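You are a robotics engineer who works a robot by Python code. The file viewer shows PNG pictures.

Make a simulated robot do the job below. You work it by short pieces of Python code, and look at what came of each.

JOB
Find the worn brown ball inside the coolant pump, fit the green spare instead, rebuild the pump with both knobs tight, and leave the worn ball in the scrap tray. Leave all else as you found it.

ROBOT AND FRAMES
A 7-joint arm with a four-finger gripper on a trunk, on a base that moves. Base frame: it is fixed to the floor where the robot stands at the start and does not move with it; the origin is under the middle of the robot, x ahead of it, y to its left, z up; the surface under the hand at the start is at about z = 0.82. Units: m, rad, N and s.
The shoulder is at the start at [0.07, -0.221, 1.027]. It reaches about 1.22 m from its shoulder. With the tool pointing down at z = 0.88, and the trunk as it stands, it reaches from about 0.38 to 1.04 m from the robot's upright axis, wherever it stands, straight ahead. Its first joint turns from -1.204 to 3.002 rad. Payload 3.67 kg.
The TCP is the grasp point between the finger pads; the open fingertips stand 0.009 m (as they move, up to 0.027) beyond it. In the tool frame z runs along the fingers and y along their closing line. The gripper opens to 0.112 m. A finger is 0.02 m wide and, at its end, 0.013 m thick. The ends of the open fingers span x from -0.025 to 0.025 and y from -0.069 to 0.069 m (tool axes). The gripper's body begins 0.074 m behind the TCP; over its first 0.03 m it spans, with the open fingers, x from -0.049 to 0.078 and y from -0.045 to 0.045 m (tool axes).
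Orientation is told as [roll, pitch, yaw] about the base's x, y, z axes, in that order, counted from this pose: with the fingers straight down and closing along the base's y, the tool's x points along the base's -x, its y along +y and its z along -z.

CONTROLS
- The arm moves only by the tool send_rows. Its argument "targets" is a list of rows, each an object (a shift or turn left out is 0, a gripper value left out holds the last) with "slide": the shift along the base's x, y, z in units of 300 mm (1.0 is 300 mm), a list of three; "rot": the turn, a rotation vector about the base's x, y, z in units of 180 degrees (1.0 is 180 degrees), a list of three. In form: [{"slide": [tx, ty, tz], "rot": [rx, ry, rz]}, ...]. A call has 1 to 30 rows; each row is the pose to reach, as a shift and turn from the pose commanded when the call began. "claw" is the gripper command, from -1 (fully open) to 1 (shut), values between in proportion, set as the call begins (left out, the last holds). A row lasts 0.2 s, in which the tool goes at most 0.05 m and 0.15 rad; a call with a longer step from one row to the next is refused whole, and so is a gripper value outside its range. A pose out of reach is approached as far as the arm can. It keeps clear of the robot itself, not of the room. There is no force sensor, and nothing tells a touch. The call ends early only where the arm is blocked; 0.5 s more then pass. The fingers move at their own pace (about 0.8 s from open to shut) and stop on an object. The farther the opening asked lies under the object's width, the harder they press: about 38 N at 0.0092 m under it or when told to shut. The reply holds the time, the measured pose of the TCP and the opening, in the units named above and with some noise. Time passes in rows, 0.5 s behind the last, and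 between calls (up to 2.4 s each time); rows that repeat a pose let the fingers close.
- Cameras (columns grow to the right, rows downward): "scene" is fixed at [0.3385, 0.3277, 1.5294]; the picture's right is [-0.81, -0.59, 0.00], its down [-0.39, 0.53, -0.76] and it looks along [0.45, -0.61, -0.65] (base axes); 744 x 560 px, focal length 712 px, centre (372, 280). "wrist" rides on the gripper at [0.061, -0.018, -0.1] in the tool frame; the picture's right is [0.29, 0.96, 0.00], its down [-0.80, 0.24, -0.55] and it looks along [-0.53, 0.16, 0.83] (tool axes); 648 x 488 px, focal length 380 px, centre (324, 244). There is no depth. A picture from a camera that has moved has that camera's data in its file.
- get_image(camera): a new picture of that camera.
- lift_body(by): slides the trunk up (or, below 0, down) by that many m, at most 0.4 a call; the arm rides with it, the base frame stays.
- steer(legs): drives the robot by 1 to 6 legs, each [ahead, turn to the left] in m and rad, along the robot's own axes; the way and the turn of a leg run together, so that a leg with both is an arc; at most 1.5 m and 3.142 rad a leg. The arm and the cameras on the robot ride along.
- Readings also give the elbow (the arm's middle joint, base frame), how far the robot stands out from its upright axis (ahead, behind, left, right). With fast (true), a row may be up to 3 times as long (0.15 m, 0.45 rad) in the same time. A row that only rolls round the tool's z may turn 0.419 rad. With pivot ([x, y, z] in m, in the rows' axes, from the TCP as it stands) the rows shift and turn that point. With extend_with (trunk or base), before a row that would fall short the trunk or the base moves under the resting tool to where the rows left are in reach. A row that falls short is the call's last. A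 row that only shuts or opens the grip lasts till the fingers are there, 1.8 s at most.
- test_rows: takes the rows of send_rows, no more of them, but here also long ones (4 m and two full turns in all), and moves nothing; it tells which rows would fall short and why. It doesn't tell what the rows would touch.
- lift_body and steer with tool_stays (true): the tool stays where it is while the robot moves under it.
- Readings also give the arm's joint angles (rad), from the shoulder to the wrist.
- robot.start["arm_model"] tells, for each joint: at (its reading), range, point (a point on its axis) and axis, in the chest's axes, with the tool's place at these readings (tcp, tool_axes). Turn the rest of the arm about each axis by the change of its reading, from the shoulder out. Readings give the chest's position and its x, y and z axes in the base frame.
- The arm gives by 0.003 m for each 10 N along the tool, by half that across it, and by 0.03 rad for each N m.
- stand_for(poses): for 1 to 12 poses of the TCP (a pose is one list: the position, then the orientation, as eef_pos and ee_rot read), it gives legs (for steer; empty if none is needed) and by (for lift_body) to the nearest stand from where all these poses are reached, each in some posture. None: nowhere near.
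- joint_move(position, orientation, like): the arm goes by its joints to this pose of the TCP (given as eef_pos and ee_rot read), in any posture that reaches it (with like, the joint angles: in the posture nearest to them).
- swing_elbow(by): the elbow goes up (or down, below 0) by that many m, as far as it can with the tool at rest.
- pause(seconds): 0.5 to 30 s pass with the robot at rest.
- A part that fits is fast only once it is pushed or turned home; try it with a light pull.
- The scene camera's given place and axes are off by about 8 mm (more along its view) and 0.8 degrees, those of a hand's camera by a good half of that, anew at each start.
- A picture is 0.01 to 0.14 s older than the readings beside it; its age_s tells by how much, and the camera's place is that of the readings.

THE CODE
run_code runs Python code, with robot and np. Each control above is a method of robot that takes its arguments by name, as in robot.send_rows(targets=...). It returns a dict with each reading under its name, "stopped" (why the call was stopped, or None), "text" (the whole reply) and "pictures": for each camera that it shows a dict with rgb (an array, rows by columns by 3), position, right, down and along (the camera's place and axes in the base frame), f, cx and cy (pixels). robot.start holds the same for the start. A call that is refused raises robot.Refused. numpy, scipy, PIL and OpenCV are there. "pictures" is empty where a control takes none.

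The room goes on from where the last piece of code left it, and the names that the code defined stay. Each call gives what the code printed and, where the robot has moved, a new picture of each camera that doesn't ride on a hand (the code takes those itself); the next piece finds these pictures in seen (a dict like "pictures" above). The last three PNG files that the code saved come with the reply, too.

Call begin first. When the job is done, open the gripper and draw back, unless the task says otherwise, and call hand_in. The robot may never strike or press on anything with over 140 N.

Request:
begin()

```text
The code runs in /workdir/runs/start0.
time: 0.0
eef_pos: [0.6214, -0.1197, 1.1304]
ee_rot: [0.0, -0.001, -0.001]
finger_gap: 0.1123
joint angles: [2.96, 0.106, 0.295, 1.885, -0.171, -1.115, 0.349]
elbow: [0.1952, -0.2655, 1.5312]
trunk travel left (down, up): [-0.475, 0.365]
robot x, y, heading: [0.0023, 0.0013, 0.002]
stands out: [0.682, 0.28, 0.3, 0.339]
chest position: [-0.0004, -0.0001, 1.0262]
chest axes: [[1.0, 0.0, -0.0001], [0.0, 1.0, 0.0003], [0.0001, -0.0003, 1.0]]
at 0 s; pictures: scene
```

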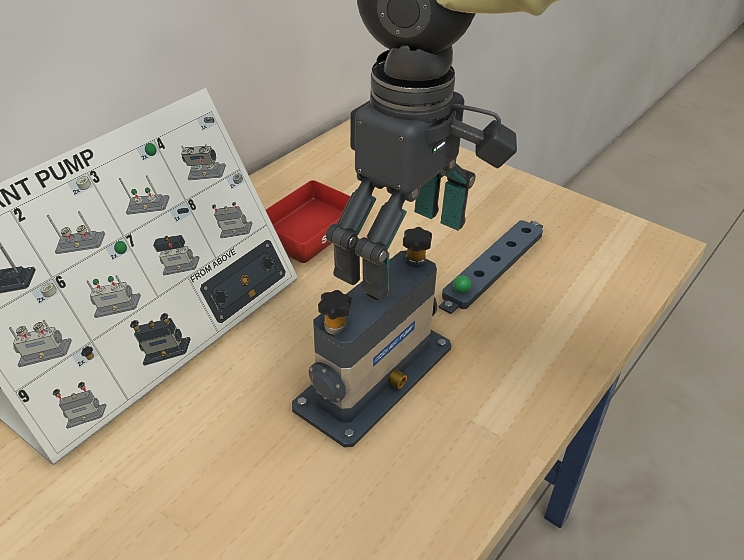

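```python
from PIL import Image
import json
print({k:(v if k!='pictures' else None) for k,v in robot.start.items()})
r=robot.get_image(camera='wrist')
print(r['text'])
p=r['pictures']['wrist']
print({k:v for k,v in p.items() if k!='rgb'})
Image.fromarray(p['rgb']).save('w.png')
s=robot.start['pictures']['scene']
im=Image.fromarray(s['rgb'])
im.crop((0,80,310,470)).resize((1240,1560),Image.LANCZOS).save('board.png')
im.crop((270,180,570,460)).resize((1200,1120),Image.LANCZOS).save('pump.png')
```

```text
{'stopped': None, 'text': 'time: 0.0\neef_pos: [0.6214, -0.1197, 1.1304]\nee_rot: [0.0, -0.001, -0.001]\nfinger_gap: 0.1123\njoint angles: [2.96, 0.106, 0.295, 1.885, -0.171, -1.115, 0.349]\nelbow: [0.1952, -0.2655, 1.5312]\ntrunk travel left (down, up): [-0.475, 0.365]\nrobot x, y, heading: [0.0023, 0.0013, 0.002]\nstands out: [0.682, 0.28, 0.3, 0.339]\nchest position: [-0.0004, -0.0001, 1.0262]\nchest axes: [[1.0, 0.0, -0.0001], [0.0, 1.0, 0.0003], [0.0001, -0.0003, 1.0]]', 'time': 0.0, 'eef_pos': [0.6214, -0.1197, 1.1304], 'ee_rot': [0.0, -0.001, -0.001], 'finger_gap': 0.1123, 'joint angles': [2.96, 0.106, 0.295, 1.885, -0.171, -1.115, 0.349], 'elbow': [0.1952, -0.2655, 1.5312], 'trunk travel left (down, up)': [-0.475, 0.365], 'robot x, y, heading': [0.0023, 0.0013, 0.002], 'stands out': [0.682, 0.28, 0.3, 0.339], 'chest position': [-0.0004, -0.0001, 1.0262], 'chest axes': [[1.0, 0.0, -0.0001], [0.0, 1.0, 0.0003], [0.0001, -0.0003, 1.0]], 'pictures': None, 'arm_model': {'at': [2.95973, 0.10629, 0.29461, 1.88565, -0.17139, -1.11596, 0.34941], 'range': [[-1.15192, 2.96706], [-0.40143, 2.56563], [-2.56563, 2.56563], [0.03491, 2.51327], [-2.86234, 2.86234], [-2.00713, 2.00713], [-3.00197, 3.00197]], 'point': [[0.0699, -0.1359, 0.0001], [0.0699, -0.2212, 0.0002], [0.0979,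 -0.2377, 0.1527], [0.1979, -0.2657, 0.5035], [0.3446, -0.2189, 0.4685], [0.6203, -0.1186, 0.3254], [0.6203, -0.1186, 0.2704]], 'axis': [[0.0, -1.0, 0.0003], [0.9835, 0.0, -0.1808], [0.1797, -0.1058, 0.978], [-0.2673, 0.9515, 0.1521], [0.8445, 0.3073, -0.4386], [0.3425, -0.9395, 0.0012], [0.0011, -0.0009, -1.0]], 'slides': [False, False, False, False, False, False, False], 'tcp': [0.6205, -0.1188, 0.1039], 'tool_axes': [[-1.0, -0.0002, -0.0011], [-0.0002, 1.0, -0.0009], [0.0011, -0.0009, -1.0]]}}
taken
{'position': array([ 0.5609, -0.1373,  1.2305]), 'right': array([-2.895e-01,  9.572e-01,  6.000e-04]), 'down': array([0.7965, 0.2405, 0.5547]), 'along': array([ 0.5308,  0.1611, -0.832 ]), 'f': 380.2, 'cx': 324.0, 'cy': 244.0, 'age_s': 0.033}
at 0 s; pictures: w.png, board.png, pump.png
```

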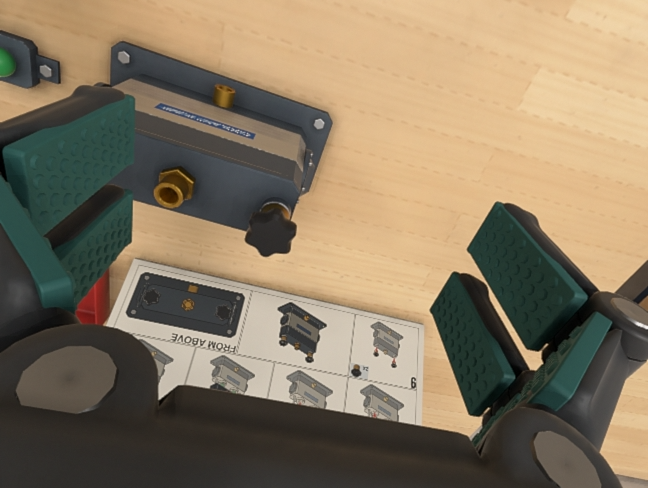

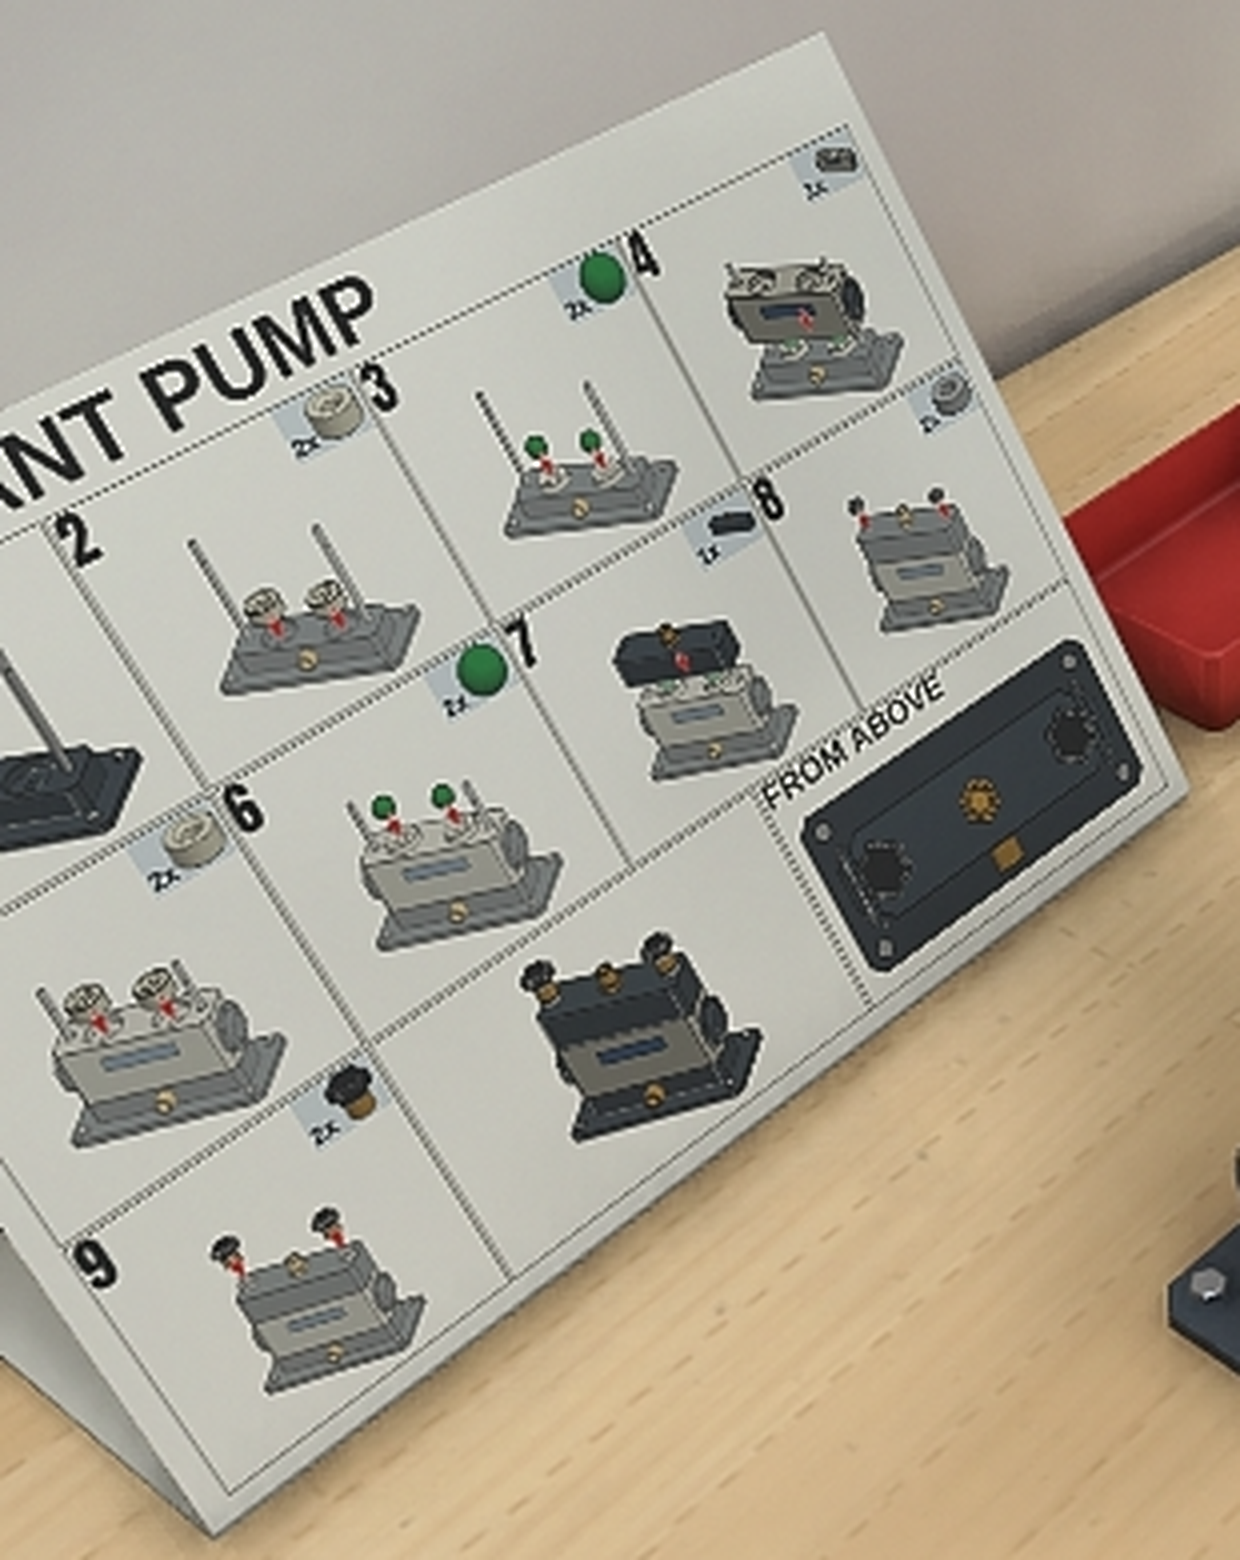

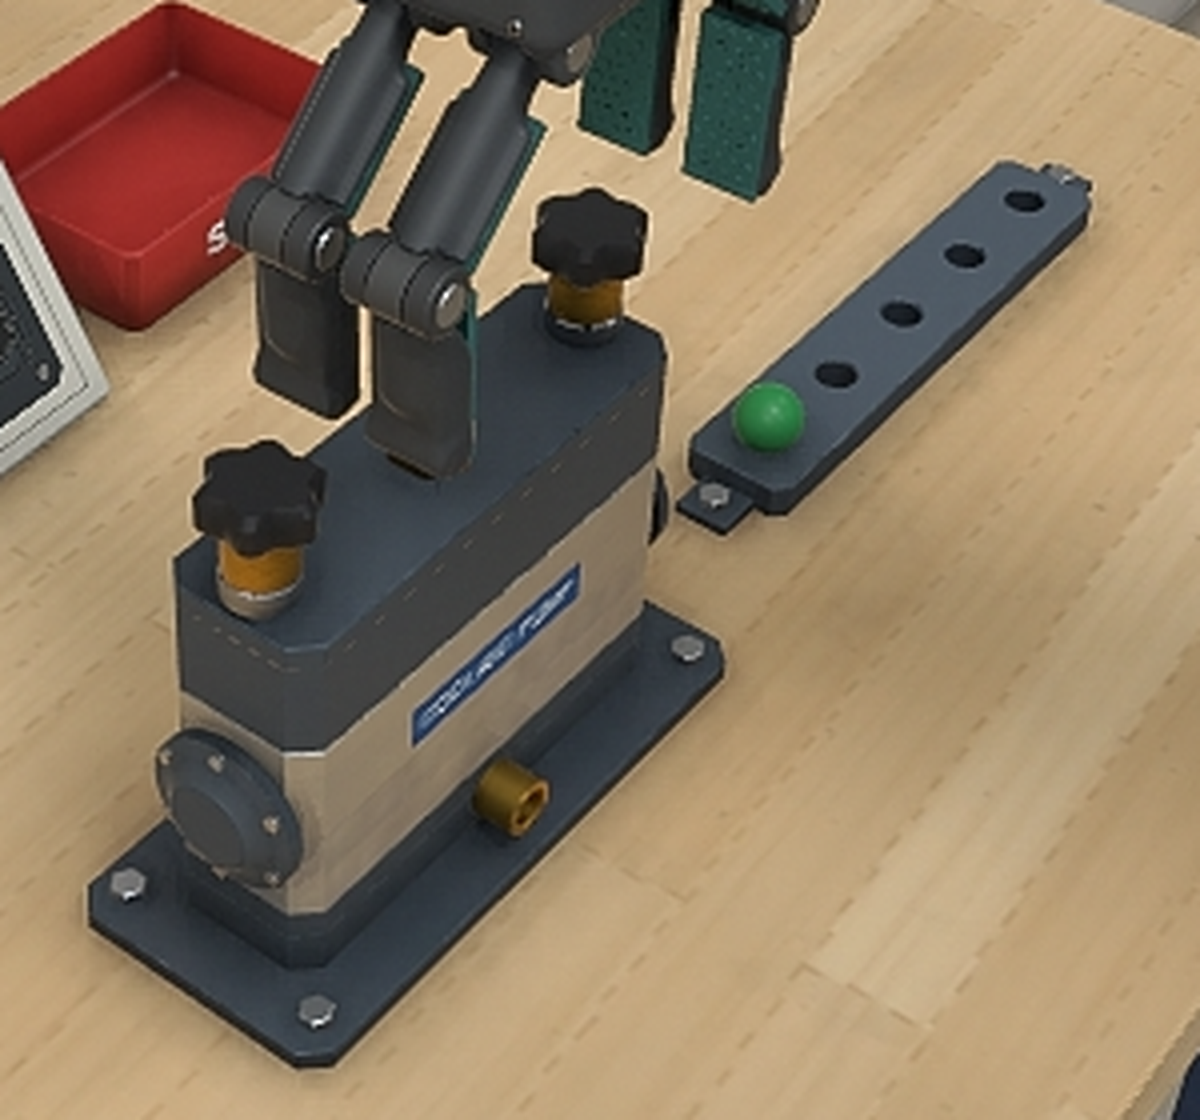

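```python
import numpy as np, cv2
from scipy.spatial.transform import Rotation as Rot
np.set_printoptions(precision=4,suppress=True)
R0=np.diag([-1.,1,-1])
def Rof(e): return Rot.from_euler('xyz',e).as_matrix()@R0
def eul(R): return Rot.from_matrix(R@R0.T).as_euler('xyz')
def ray(p,u,v):
    d=np.array(p['along'])+np.array(p['right'])*(u-p['cx'])/p['f']+np.array(p['down'])*(v-p['cy'])/p['f']
    return np.array(p['position']),d/np.linalg.norm(d)
def atz(p,u,v,z):
    o,d=ray(p,u,v); return o+d*(z-o[2])/d[2]
def proj(p,X):
    d=np.array(X)-np.array(p['position']); z=d@np.array(p['along'])
    return np.array([p['cx']+p['f']*(d@np.array(p['right']))/z,p['cy']+p['f']*(d@np.array(p['down']))/z])
def tri(obs):
    A=np.zeros((3,3));b=np.zeros(3)
    for p,u,v in obs:
        o,d=ray(p,u,v);M=np.eye(3)-np.outer(d,d);A+=M;b+=M@o
    X=np.linalg.solve(A,b)
    return X,[np.round(proj(p,X)-[u,v],1).tolist() for p,u,v in obs]
S0=s; W0=p
print('knobL',tri([(S0,335,302),(W0,271,232)]))
print('ball',tri([(S0,462,284),(W0,0,62)]))
print('bolt near L',tri([(S0,349,432),(W0,319,124)]))
print('bolt near R',tri([(S0,442,342),(W0,124,57)]))
print('rack bolt',tri([(S0,448.5,304),(W0,46,72)]))
print('board corner',tri([(S0,297,279),(W0,133,259)]),tri([(S0,53,464),(W0,424,324)]))
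for n,(u,v) in dict(c1=(706,244),c2=(487,559),back=(336,128),back2=(0,420),tray1=(312,181),tray2=(303,262),rackend=(535,224)).items(): print(n,atz(S0,u,v,0.82))
```

```text
knobL (array([ 0.7249, -0.1312,  0.9769]), [[0.6, 0.6], [-0.2, 1.1]])
ball (array([ 0.7291, -0.4585,  0.7708]), [[1.6, 0.2], [1.3, 2.5]])
bolt near L (array([ 0.6869, -0.1049,  0.7927]), [[2.1, 1.0], [0.0, 2.6]])
bolt near R (array([ 0.6845, -0.3267,  0.7733]), [[2.2, 0.5], [1.1, 3.3]])
rack bolt (array([ 0.7315, -0.4224,  0.7524]), [[1.3, 0.3], [0.8, 1.9]])
board corner (array([ 0.9595, -0.3127,  0.7696]), [[-0.9, -1.5], [0.8, -1.8]]) (array([0.9453, 0.1467, 0.7945]), [[2.0, 2.5], [-0.5, 2.3]])
c1 [ 0.4378 -0.7236  0.82  ]
c2 [ 0.4609 -0.0444  0.82  ]
back [ 1.156  -0.6695  0.82  ]
back2 [1.0375 0.152  0.82  ]
tray1 [ 1.0705 -0.4911  0.82  ]
tray2 [ 0.9339 -0.305   0.82  ]
rackend [ 0.6853 -0.6102  0.82  ]
at 0 s; pictures: none, as the robot has not moved
```

```python
import pickle,time
class St: pass
st=St(); st.p=np.array([0.6214,-0.1197,1.1304]); st.R=Rof([0,0,0]); st.last=None; st.claw=-1
def show(r):
    print('t',r['time'],'pos',r['eef_pos'],'rot',r['ee_rot'],'gap',r['finger_gap'],'stop',r['stopped'],'q',r['joint angles'])
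def claw_of(gap): return float(np.clip(1-2*gap/0.112,-1,1))
def rows_to(poses):
    return [{'slide':((P-st.p)/0.3).tolist(),'rot':(Rot.from_matrix(R@st.R.T).as_rotvec()/np.pi).tolist()} for P,R in poses]
def send(poses,claw=None,quiet=False,**kw):
    r=None
    for i in range(0,len(poses),30):
        ch=poses[i:i+30]
        a=dict(targets=rows_to(ch),**kw)
        if claw is not None: a['claw']=claw; st.claw=claw
        r=robot.send_rows(**a)
        st.last=r
        if r['stopped']:
            print('STOPPED',r['text']); st.p=np.array(r['eef_pos']); st.R=Rof(r['ee_rot']); return r
        st.p=np.array(ch[-1][0]); st.R=ch[-1][1]
    if not quiet: show(r)
    return r
def path(P0,Ra,P,R,v=0.04,w=0.13):
    rv=Rot.from_matrix(R@Ra.T).as_rotvec()
    n=max(1,int(np.ceil(max(np.linalg.norm(P-P0)/v,np.linalg.norm(rv)/w)-1e-9)))
    return [(P0+(P-P0)*k/n,Rot.from_rotvec(rv*k/n).as_matrix()@Ra) for k in range(1,n+1)]
def go(P=None,e=None,claw=None,v=0.04,w=0.13,hold=0,quiet=False,R=None):
    P=st.p.copy() if P is None else np.array(P,float)
    if R is None: R=st.R if e is None else Rof(e)
    ps=path(st.p,st.R,P,R,v,w); ps+= [ps[-1]]*hold
    return send(ps,claw,quiet)
def rel(d,**k): return go(st.p+np.array(d,float),**k)
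def grip(gap=None,claw=None,n=4,quiet=False):
    c=claw if claw is not None else claw_of(gap)
    return send([(st.p.copy(),st.R)]*n,c,quiet)
PICS={}
def snap(name,cam='wrist',scale=1,save=True):
    r=robot.get_image(camera=cam); p=dict(r['pictures'][cam])
    l=st.last
    p['tcp']=np.array(r.get('eef_pos',l['eef_pos'] if l else st.p)); p['e']=np.array(r.get('ee_rot',l['ee_rot'] if l else [0,0,0])); p['cam']=cam
    PICS[name]=p
    im=Image.fromarray(p['rgb']); im.save(f'/tmp/{name}.jpg',quality=95)
    if save:
        if scale!=1: im=im.resize((int(im.width*scale),int(im.height*scale)),Image.LANCZOS)
        im.save(name+'.png')
    return p
def crop(p,box,s=4,name='crop',grid=0):
    from PIL import ImageDraw
    if isinstance(p,str): p=PICS[p]
    im=Image.fromarray(p['rgb']).crop(box); im=im.resize((im.width*s,im.height*s),Image.BICUBIC)
    if grid:
        d=ImageDraw.Draw(im)
        for u in range((box[0]//grid+1)*grid,box[2],grid):
            x=(u-box[0]+.5)*s; d.line([(x,0),(x,10)],fill='red'); d.text((x+2,10),str(u),fill='red')
        for v in range((box[1]//grid+1)*grid,box[3],grid):
            y=(v-box[1]+.5)*s; d.line([(0,y),(10,y)],fill='red'); d.text((12,y-5),str(v),fill='red')
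    im.save(name+'.png'); return im
r=robot.get_image(camera='wrist'); print(r.keys())
go([0.76,0.0,1.13],[0,-0.15,-0.2])
snap('b1',scale=2)
```

```text
dict_keys(['stopped', 'text', 'taken', 'pictures'])
t 1.5 pos [0.7575, 0.0007, 1.1306] rot [-0.003, -0.146, -0.199] gap 0.1123 stop None q [2.765, -0.134, 0.307, 1.548, -0.08, -1.072, 0.567]
at 2 s; pictures: scene, b1.png
```

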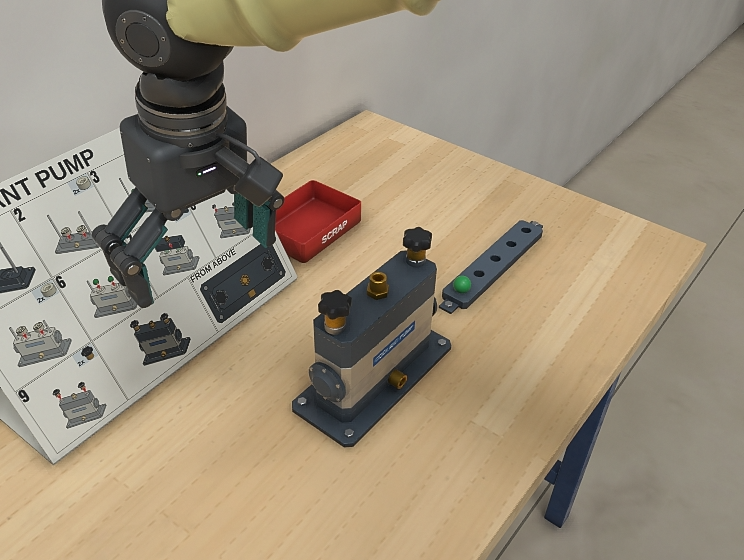

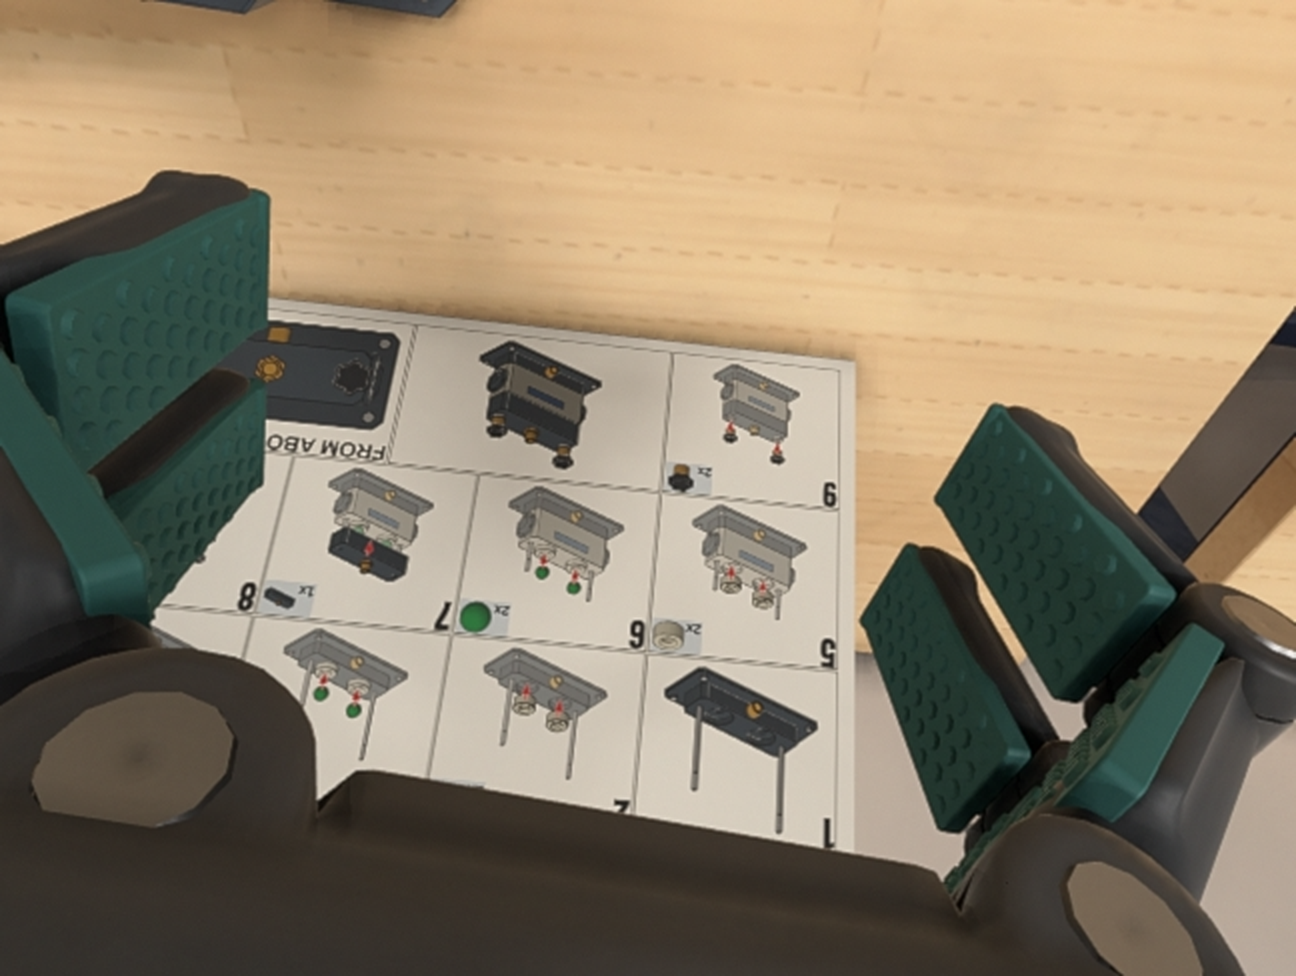

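```python
go([0.87,0.01,1.02],[0,-0.65,-0.2])
p=snap('b2',save=False); Image.fromarray(p['rgb'][::-1,::-1]).resize((1296,976),Image.LANCZOS).save('b2.png')
go([0.87,-0.16,1.06],[0,-0.65,-0.2])
p=snap('b3',save=False); Image.fromarray(p['rgb'][::-1,::-1]).resize((1296,976),Image.LANCZOS).save('b3.png')
```

```text
t 3.8 pos [0.8676, 0.0129, 1.016] rot [0.003, -0.645, -0.203] gap 0.1123 stop None q [2.587, -0.126, 0.389, 1.642, -0.918, -0.552, 1.278]
t 5.3 pos [0.8702, -0.1599, 1.0591] rot [0.002, -0.649, -0.2] gap 0.1123 stop None q [2.66, 0.12, 0.288, 1.728, -0.974, -0.527, 1.087]
at 5 s; pictures: scene, b2.png, b3.png
```

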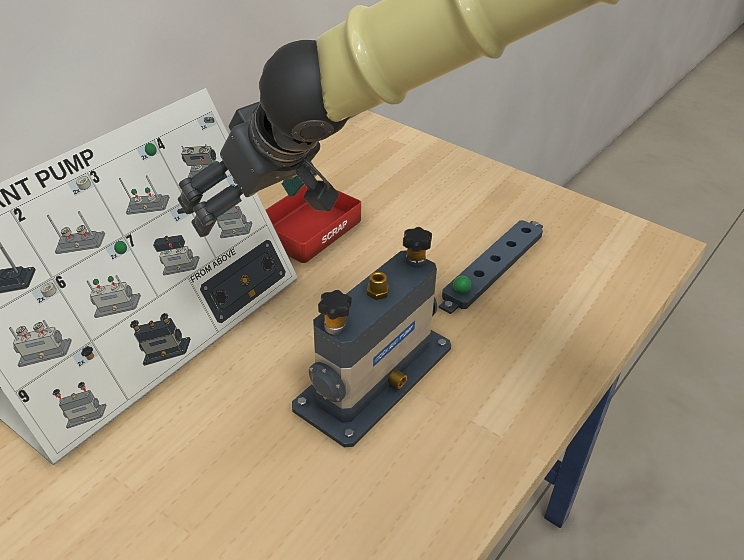

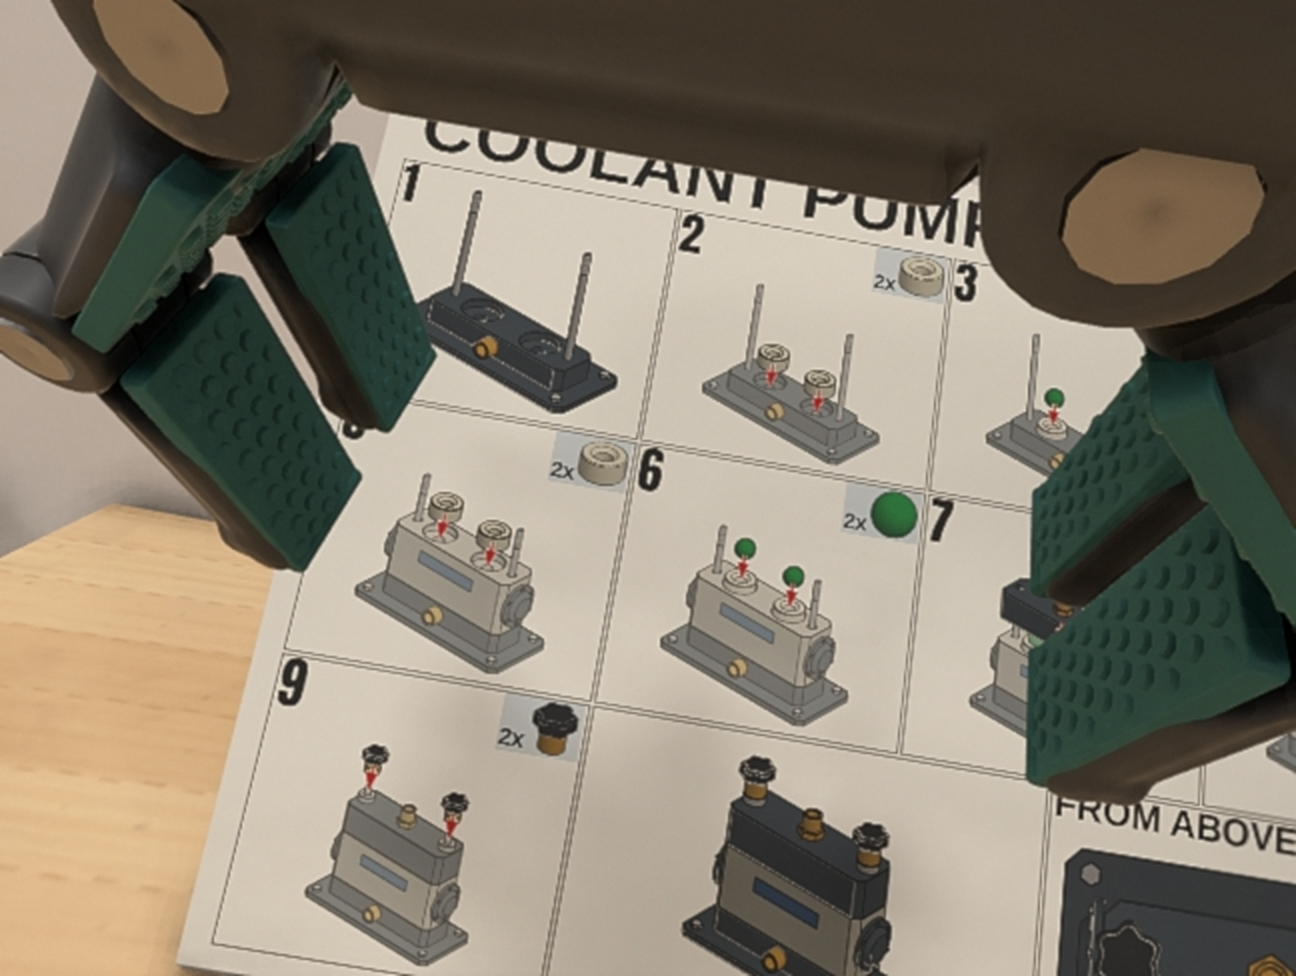

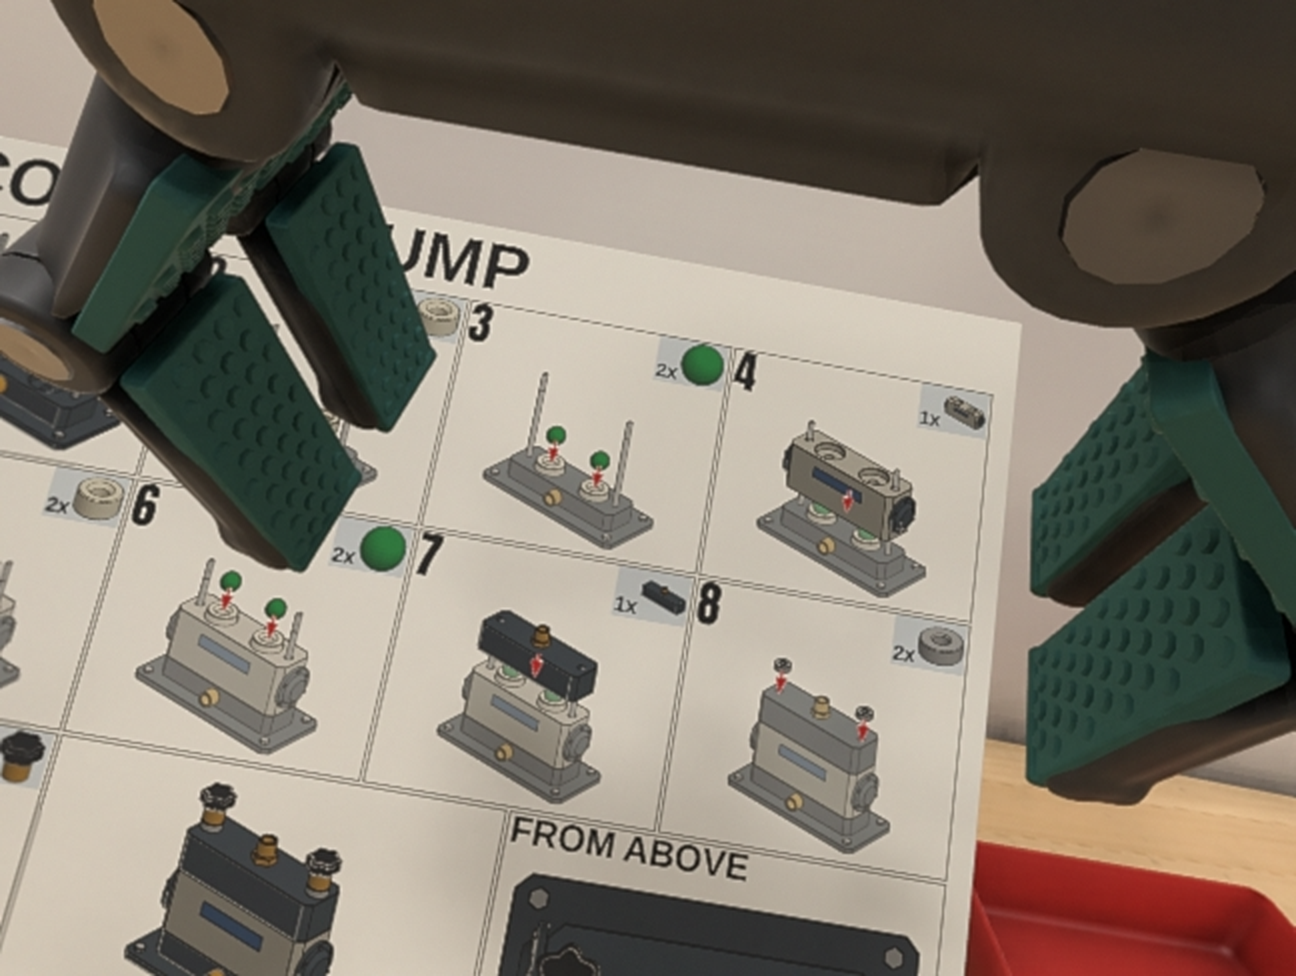

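```python
go([0.75,-0.2,1.10],[0,0,0],quiet=True)
views=[([0.64,-0.24,1.06],[0,0,0]),([0.72,-0.26,1.08],[0,0.45,-0.3]),([0.72,-0.16,1.06],[0,0,-1.57]),([0.70,-0.40,1.05],[0,0.2,0]),([0.72,-0.32,1.06],[0,0,1.3])]
for i,(P,e) in enumerate(views):
    go(P,e,hold=2); snap(f'c{i}',save=False)
def sheet(names,name='sheet',cols=2,s=1):
    ims=[PICS[n]['rgb'] for n in names]
    h=max(i.shape[0] for i in ims);w=max(i.shape[1] for i in ims)
    rows=(len(ims)+cols-1)//cols
    out=np.zeros((h*rows,w*cols,3),np.uint8)
    for k,i in enumerate(ims): out[(k//cols)*h:(k//cols)*h+i.shape[0],(k%cols)*w:(k%cols)*w+i.shape[1]]=i
    im=Image.fromarray(out); 
    if s!=1: im=im.resize((int(im.width*s),int(im.height*s)),Image.LANCZOS)
    im.save(name+'.png')
sheet([f'c{i}' for i in range(5)])
```

```text
t 8.6 pos [0.6395, -0.2363, 1.0601] rot [-0.002, -0.002, -0.002] gap 0.1123 stop None q [2.796, 0.539, 0.438, 1.944, -0.686, -1.171, 0.613]
t 10.1 pos [0.7206, -0.2583, 1.0803] rot [0.004, 0.444, -0.301] gap 0.1123 stop None q [2.534, 0.452, 0.436, 1.491, -0.363, -1.616, 0.634]
t 13.0 pos [0.7214, -0.1594, 1.0606] rot [-0.002, 0.001, -1.572] gap 0.1123 stop None q [2.759, 0.047, 0.164, 1.737, -0.119, -1.038, 1.77]
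t 16.6 pos [0.6999, -0.4005, 1.0487] rot [-0.003, 0.199, 0.0] gap 0.1123 stop None q [2.679, 0.613, 0.297, 1.641, -0.665, -1.431, 0.286]
t 19.4 pos [0.718, -0.3192, 1.0604] rot [-0.001, 0.0, 1.305] gap 0.1123 stop None q [2.59, 0.738, 0.625, 1.737, -0.906, -1.379, -0.723]
at 19 s; pictures: scene, sheet.png
```

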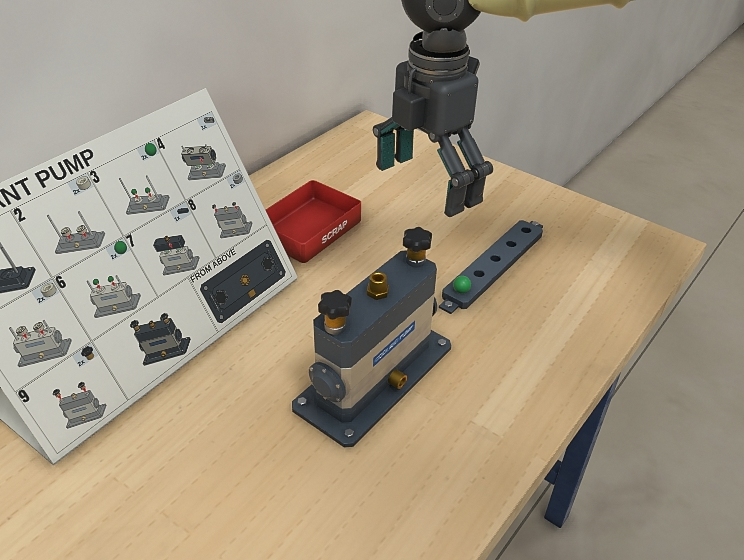

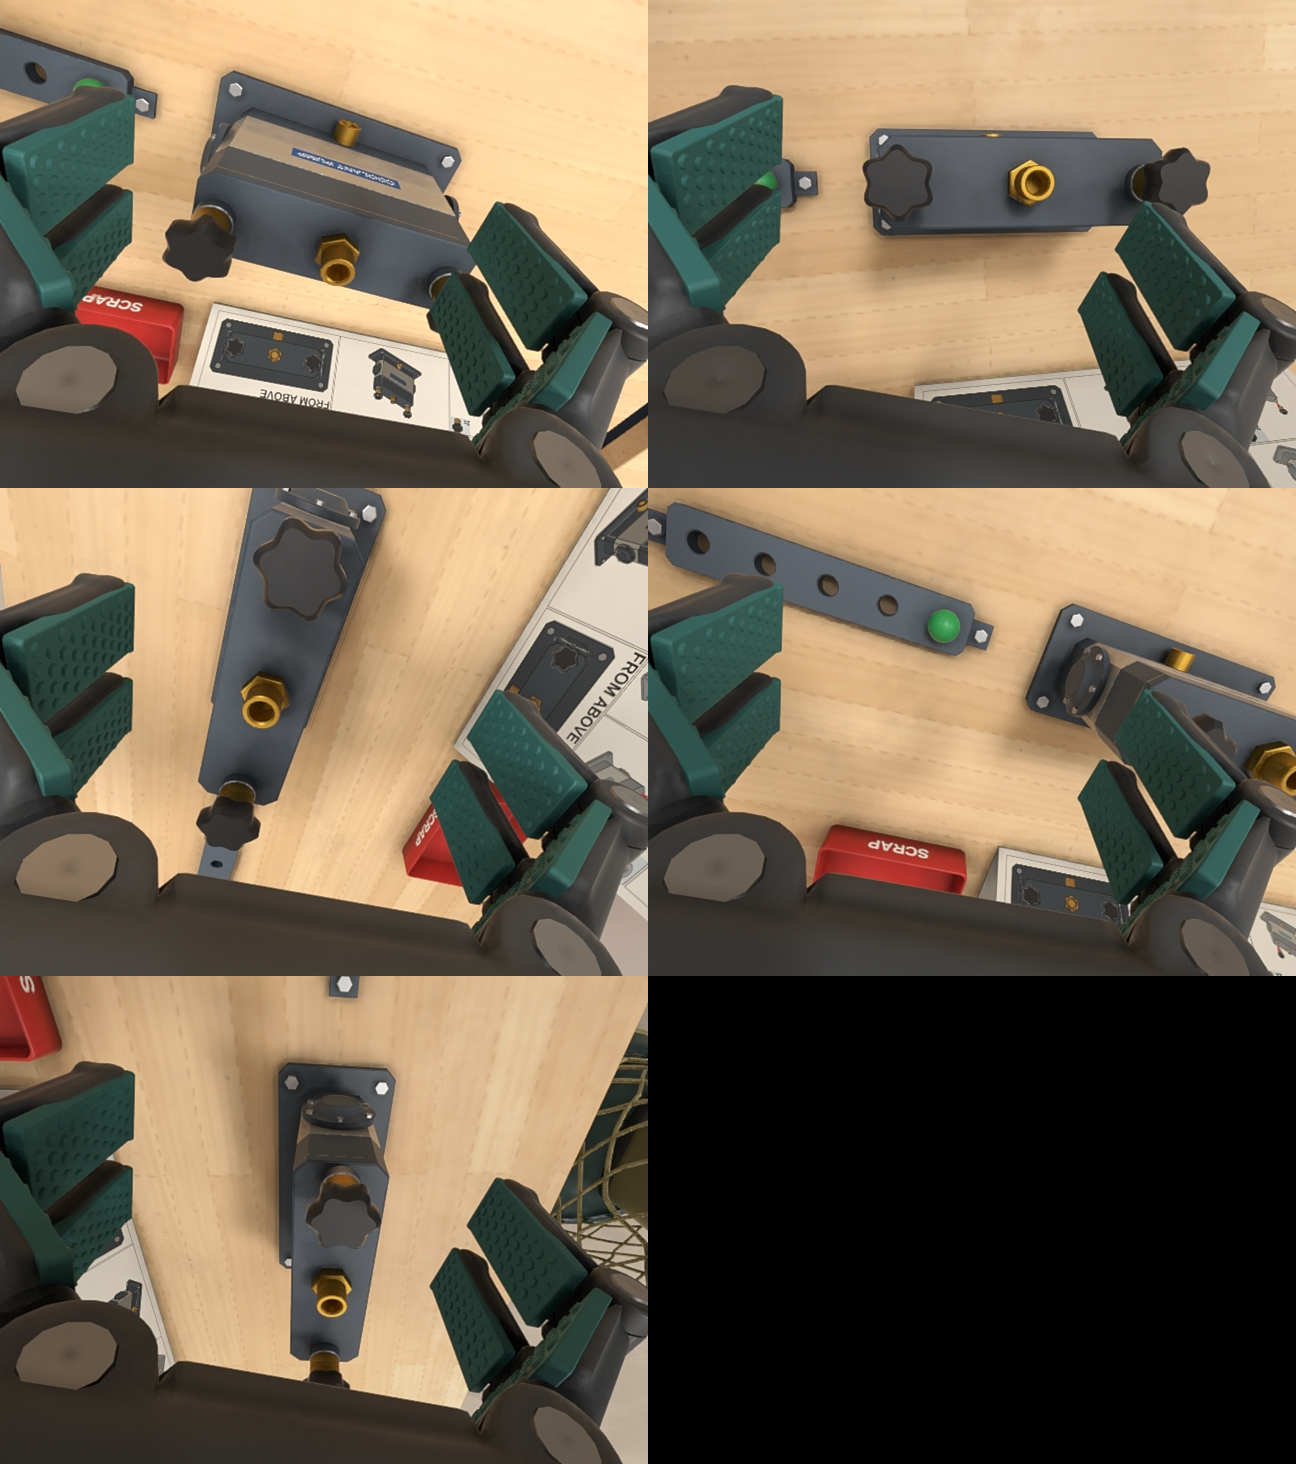

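```python
views=[([0.76,-0.36,1.05],[0,0,2.9]),([0.72,-0.45,1.05],[0,0,1.57]),([0.62,-0.38,0.98],[0,0,0]),([0.68,-0.47,0.90],[0,0.1,-0.3]),([0.70,-0.45,1.05],[0,0.0,-1.57]),([0.62,-0.20,1.05],[0,0.0,-0.8]),([0.72,-0.10,1.05],[0,0.0,-1.57]),([0.70,-0.18,1.06],[0,0.3,0])]
for i,(P,e) in enumerate(views):
    if i==2: go([0.66,-0.42,1.05],[0,0,0],quiet=True)
    if i==3: go([0.64,-0.47,0.98],quiet=True)
    if i==4: go([0.68,-0.47,1.05],quiet=True)
    go(P,e,hold=2); snap(f'c{i+5}',save=False)
sheet([f'c{i}' for i in range(5,9)],'s1');sheet([f'c{i}' for i in range(9,13)],'s2')
```

```text
t 23.1 pos [0.7582, -0.3593, 1.0496] rot [0.0, -0.003, 2.9] gap 0.1123 stop None q [2.393, 0.841, 0.859, 1.618, -1.059, -1.518, -2.33]
t 25.9 pos [0.7178, -0.4491, 1.0519] rot [0.0, -0.007, 1.568] gap 0.1123 stop None q [2.587, 0.925, 0.621, 1.66, -1.033, -1.489, -1.134]
t 29.9 pos [0.6195, -0.3787, 0.9807] rot [-0.002, -0.003, -0.001] gap 0.1123 stop None q [2.815, 0.824, 0.305, 2.016, -0.958, -1.196, 0.569]
t 32.4 pos [0.6769, -0.4699, 0.9005] rot [-0.001, 0.1, -0.302] gap 0.1123 stop None q [2.62, 0.841, 0.248, 1.787, -0.922, -1.196, 0.641]
t 36.4 pos [0.6988, -0.4499, 1.0501] rot [-0.005, -0.004, -1.565] gap 0.1123 stop None q [2.812, 0.546, 0.063, 1.707, -0.595, -1.162, 1.703]
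t 38.7 pos [0.6163, -0.199, 1.0511] rot [0.001, 0.002, -0.8] gap 0.1123 stop None q [2.829, 0.461, 0.424, 2.007, -0.613, -1.098, 1.428]
t 40.7 pos [0.7222, -0.0964, 1.0497] rot [-0.005, -0.002, -1.569] gap 0.1123 stop None q [2.688, 0.138, 0.384, 1.723, -0.325, -1.065, 2.032]
t 43.8 pos [0.6987, -0.1792, 1.0613] rot [0.002, 0.304, 0.001] gap 0.1123 stop None q [2.477, 0.499, 0.705, 1.634, -0.609, -1.539, 0.641]
at 44 s; pictures: scene, s1.png, s2.png
```

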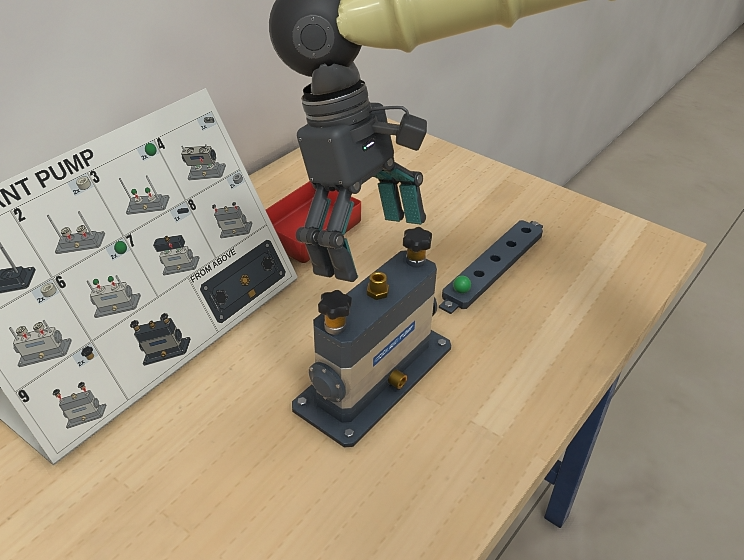

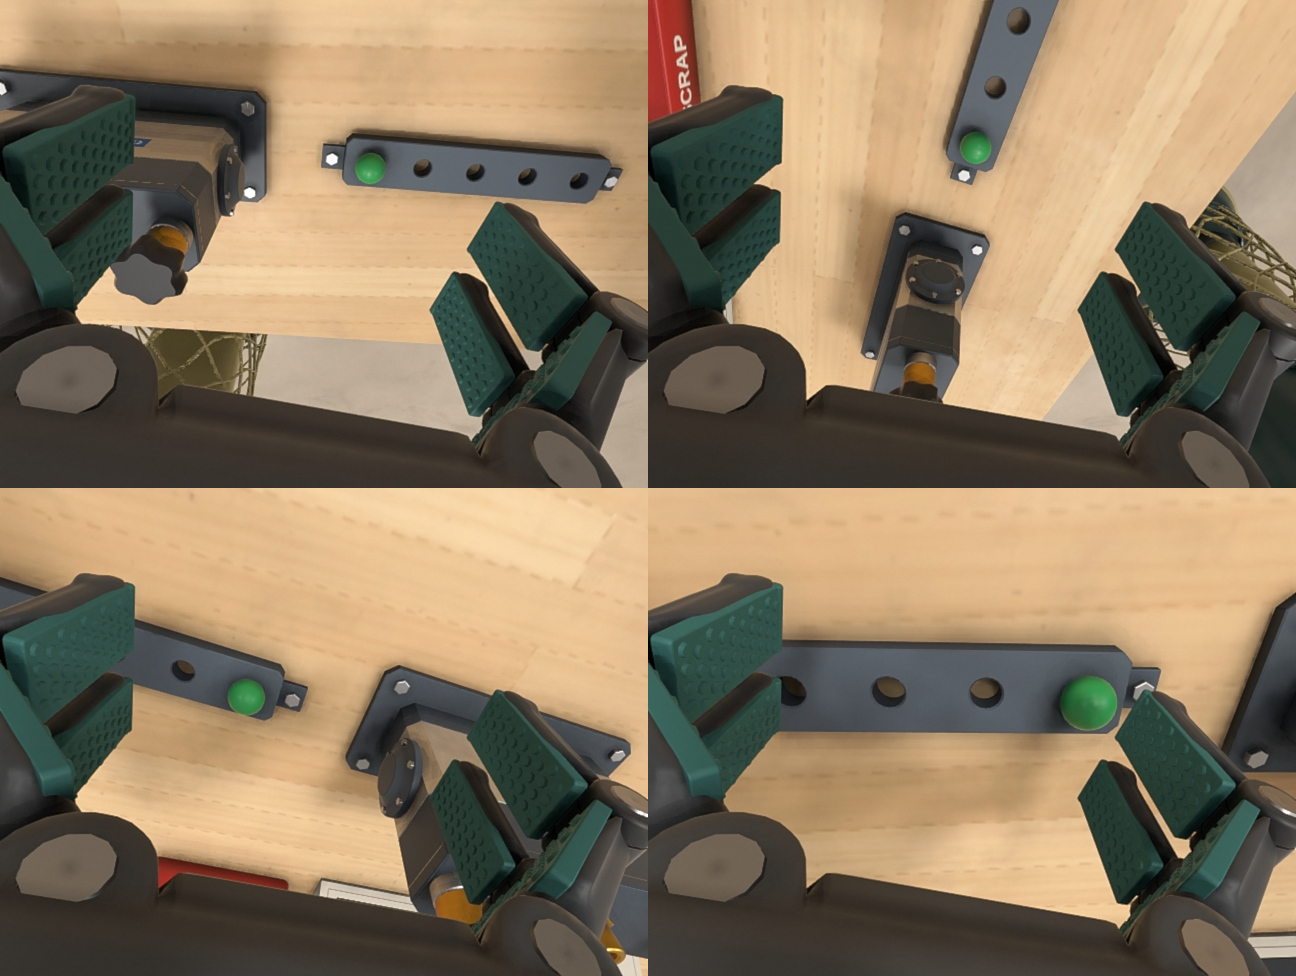

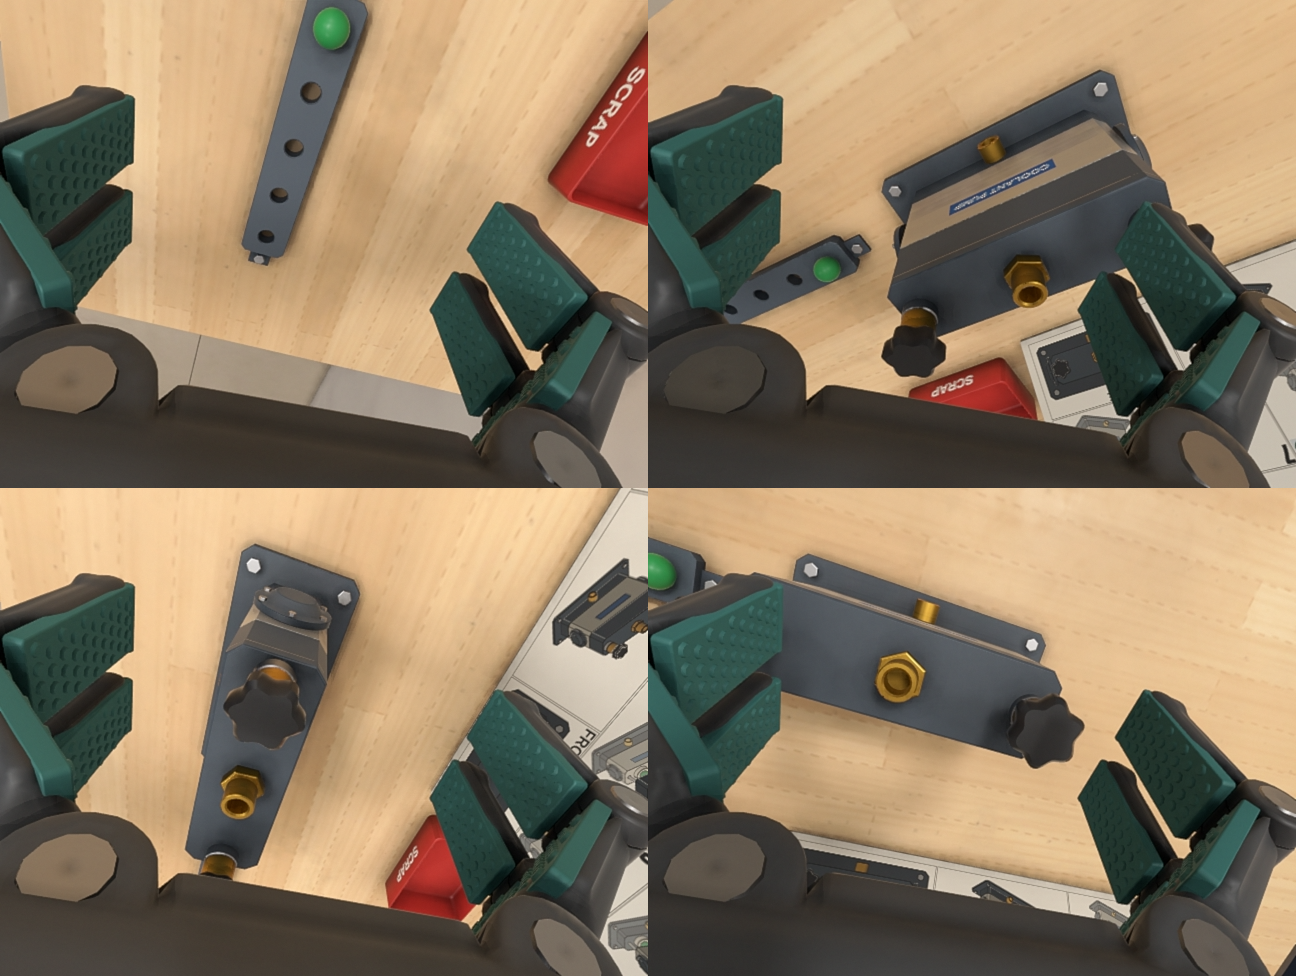

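```python
PICS['S']=dict(seen['scene'],cam='scene')
OBS={
'c0':dict(NR=(236,89),NL=(447,161),RB1=(142,105),FIT=(338,270),H1=(35,72)),
'c1':dict(RB1=(157,183),FIT=(389,184)),
'c2':dict(FL=(370,25),FIT=(261,223)),
'c3':dict(RB1=(333,148),NR=(429,132),FR=(395,214),NL=(618,199),BALL=(296,138),H1=(240,117),H2=(180,97),H3=(117,76),H4=(50,54)),
'c4':dict(RB1=(345,8),FR=(292,107),NR=(382,112),FIT=(332,327)),
'c5':dict(FR=(248,108),NR=(250,192),RB1=(332,159),BALL=(370,168),H1=(422,168),H2=(475,172),H3=(527,176),H4=(579,181)),
'c6':dict(RB1=(316,175),FR=(257,230),NR=(329,250),FL=(222,354),BALL=(328,147),H1=(347,87),H2=(370,20)),
'c7':dict(RB1=(292,212),NR=(402,199),FR=(363,276),NL=(618,267),BALL=(246,209),H1=(183,182)),
'c8':dict(FR=(609,271),BALL=(440,214),H1=(338,204),H2=(241,203)),
'c9':dict(BALL=(331,28),H1=(311,92),H2=(294,148),H3=(279,195),H4=(266,236)),
'c10':dict(NL=(453,89),NR=(247,190),RB1=(209,248),BALL=(178,269),H1=(146,279),H2=(113,294),FIT=(382,293)),
'c11':dict(NL=(253,77),FL=(344,110),FIT=(237,316)),
'c12':dict(NR=(163,82),NL=(384,156),FIT=(250,193)),
'S':dict(NL=(349,432),NR=(442,342),FL=(302,401),RB1=(448.5,304),BALL=(462,284),FIT=(378,277),H1=(479,273),H2=(495,258),H3=(511,244),H4=(526,230))}
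def ballc(p,u,v,kind='green',rad=60):
    im=p['rgb'].astype(float)
    sc=im[...,1]-np.maximum(im[...,0],im[...,2])
    m=((sc>12)&(im[...,1]>1.25*im[...,2])).astype(np.uint8)
    m=cv2.morphologyEx(m,cv2.MORPH_CLOSE,np.ones((3,3)))
    n,lab=cv2.connectedComponents(m); l=lab[int(v),int(u)]
    cs,_=cv2.findContours((lab==l).astype(np.uint8),cv2.RETR_EXTERNAL,cv2.CHAIN_APPROX_NONE)
    c=cv2.convexHull(max(cs,key=len)); mm=np.zeros_like(m); cv2.fillPoly(mm,[c],1)
    vv,uu=np.nonzero(mm); D=np.array([ray(p,a,b)[1] for a,b in zip(uu,vv)])
    w=(D@np.array(p['along']))**3; d=(D*w[:,None]).sum(0); d/=np.linalg.norm(d)
    om=w.sum()/p['f']**2; ang=np.arccos(1-om/2/np.pi)
    return proj(p,np.array(p['position'])+d),ang
for n,o in OBS.items():
    if 'BALL' in o:
        c,a=ballc(PICS[n],*o['BALL']); o['BALL']=tuple(c); print(n,c,a)
def tiles(OBS,name='tiles',R=16,s=4):
    from PIL import ImageDraw
    T=[(n,k,uv) for n,o in OBS.items() for k,uv in o.items()]
    W=(2*R+1)*s; cols=11
    out=Image.new('RGB',(W*cols,W*((len(T)+cols-1)//cols)))
    for i,(n,k,(u,v)) in enumerate(T):
        t=cv2.getRectSubPix(PICS[n]['rgb'],(2*R+1,2*R+1),(float(u),float(v)))
        t=Image.fromarray(t).resize((W,W),Image.BICUBIC); d=ImageDraw.Draw(t)
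        d.line([(W/2-4,W/2),(W/2+4,W/2)],fill='red');d.line([(W/2,W/2-4),(W/2,W/2+4)],fill='red');d.text((1,1),n+' '+k,fill='yellow')
        out.paste(t,((i%cols)*W,(i//cols)*W))
    out.save(name+'.png')
tiles(OBS)
```

```text
c3 [295.5557 137.807 ] 0.041490276436048676
c5 [369.8717 168.156 ] 0.039574060082472336
c6 [327.2238 147.6969] 0.040157777143886915
c7 [246.3123 208.7235] 0.047400321707509546
c8 [440.0327 214.615 ] 0.06877178840992985
c9 [331.1496  28.4281] 0.04309959418631046
c10 [178.6419 269.0392] 0.03207121448360319
S [461.6507 283.7449] 0.01259275649370417
at 44 s; pictures: tiles.png
```

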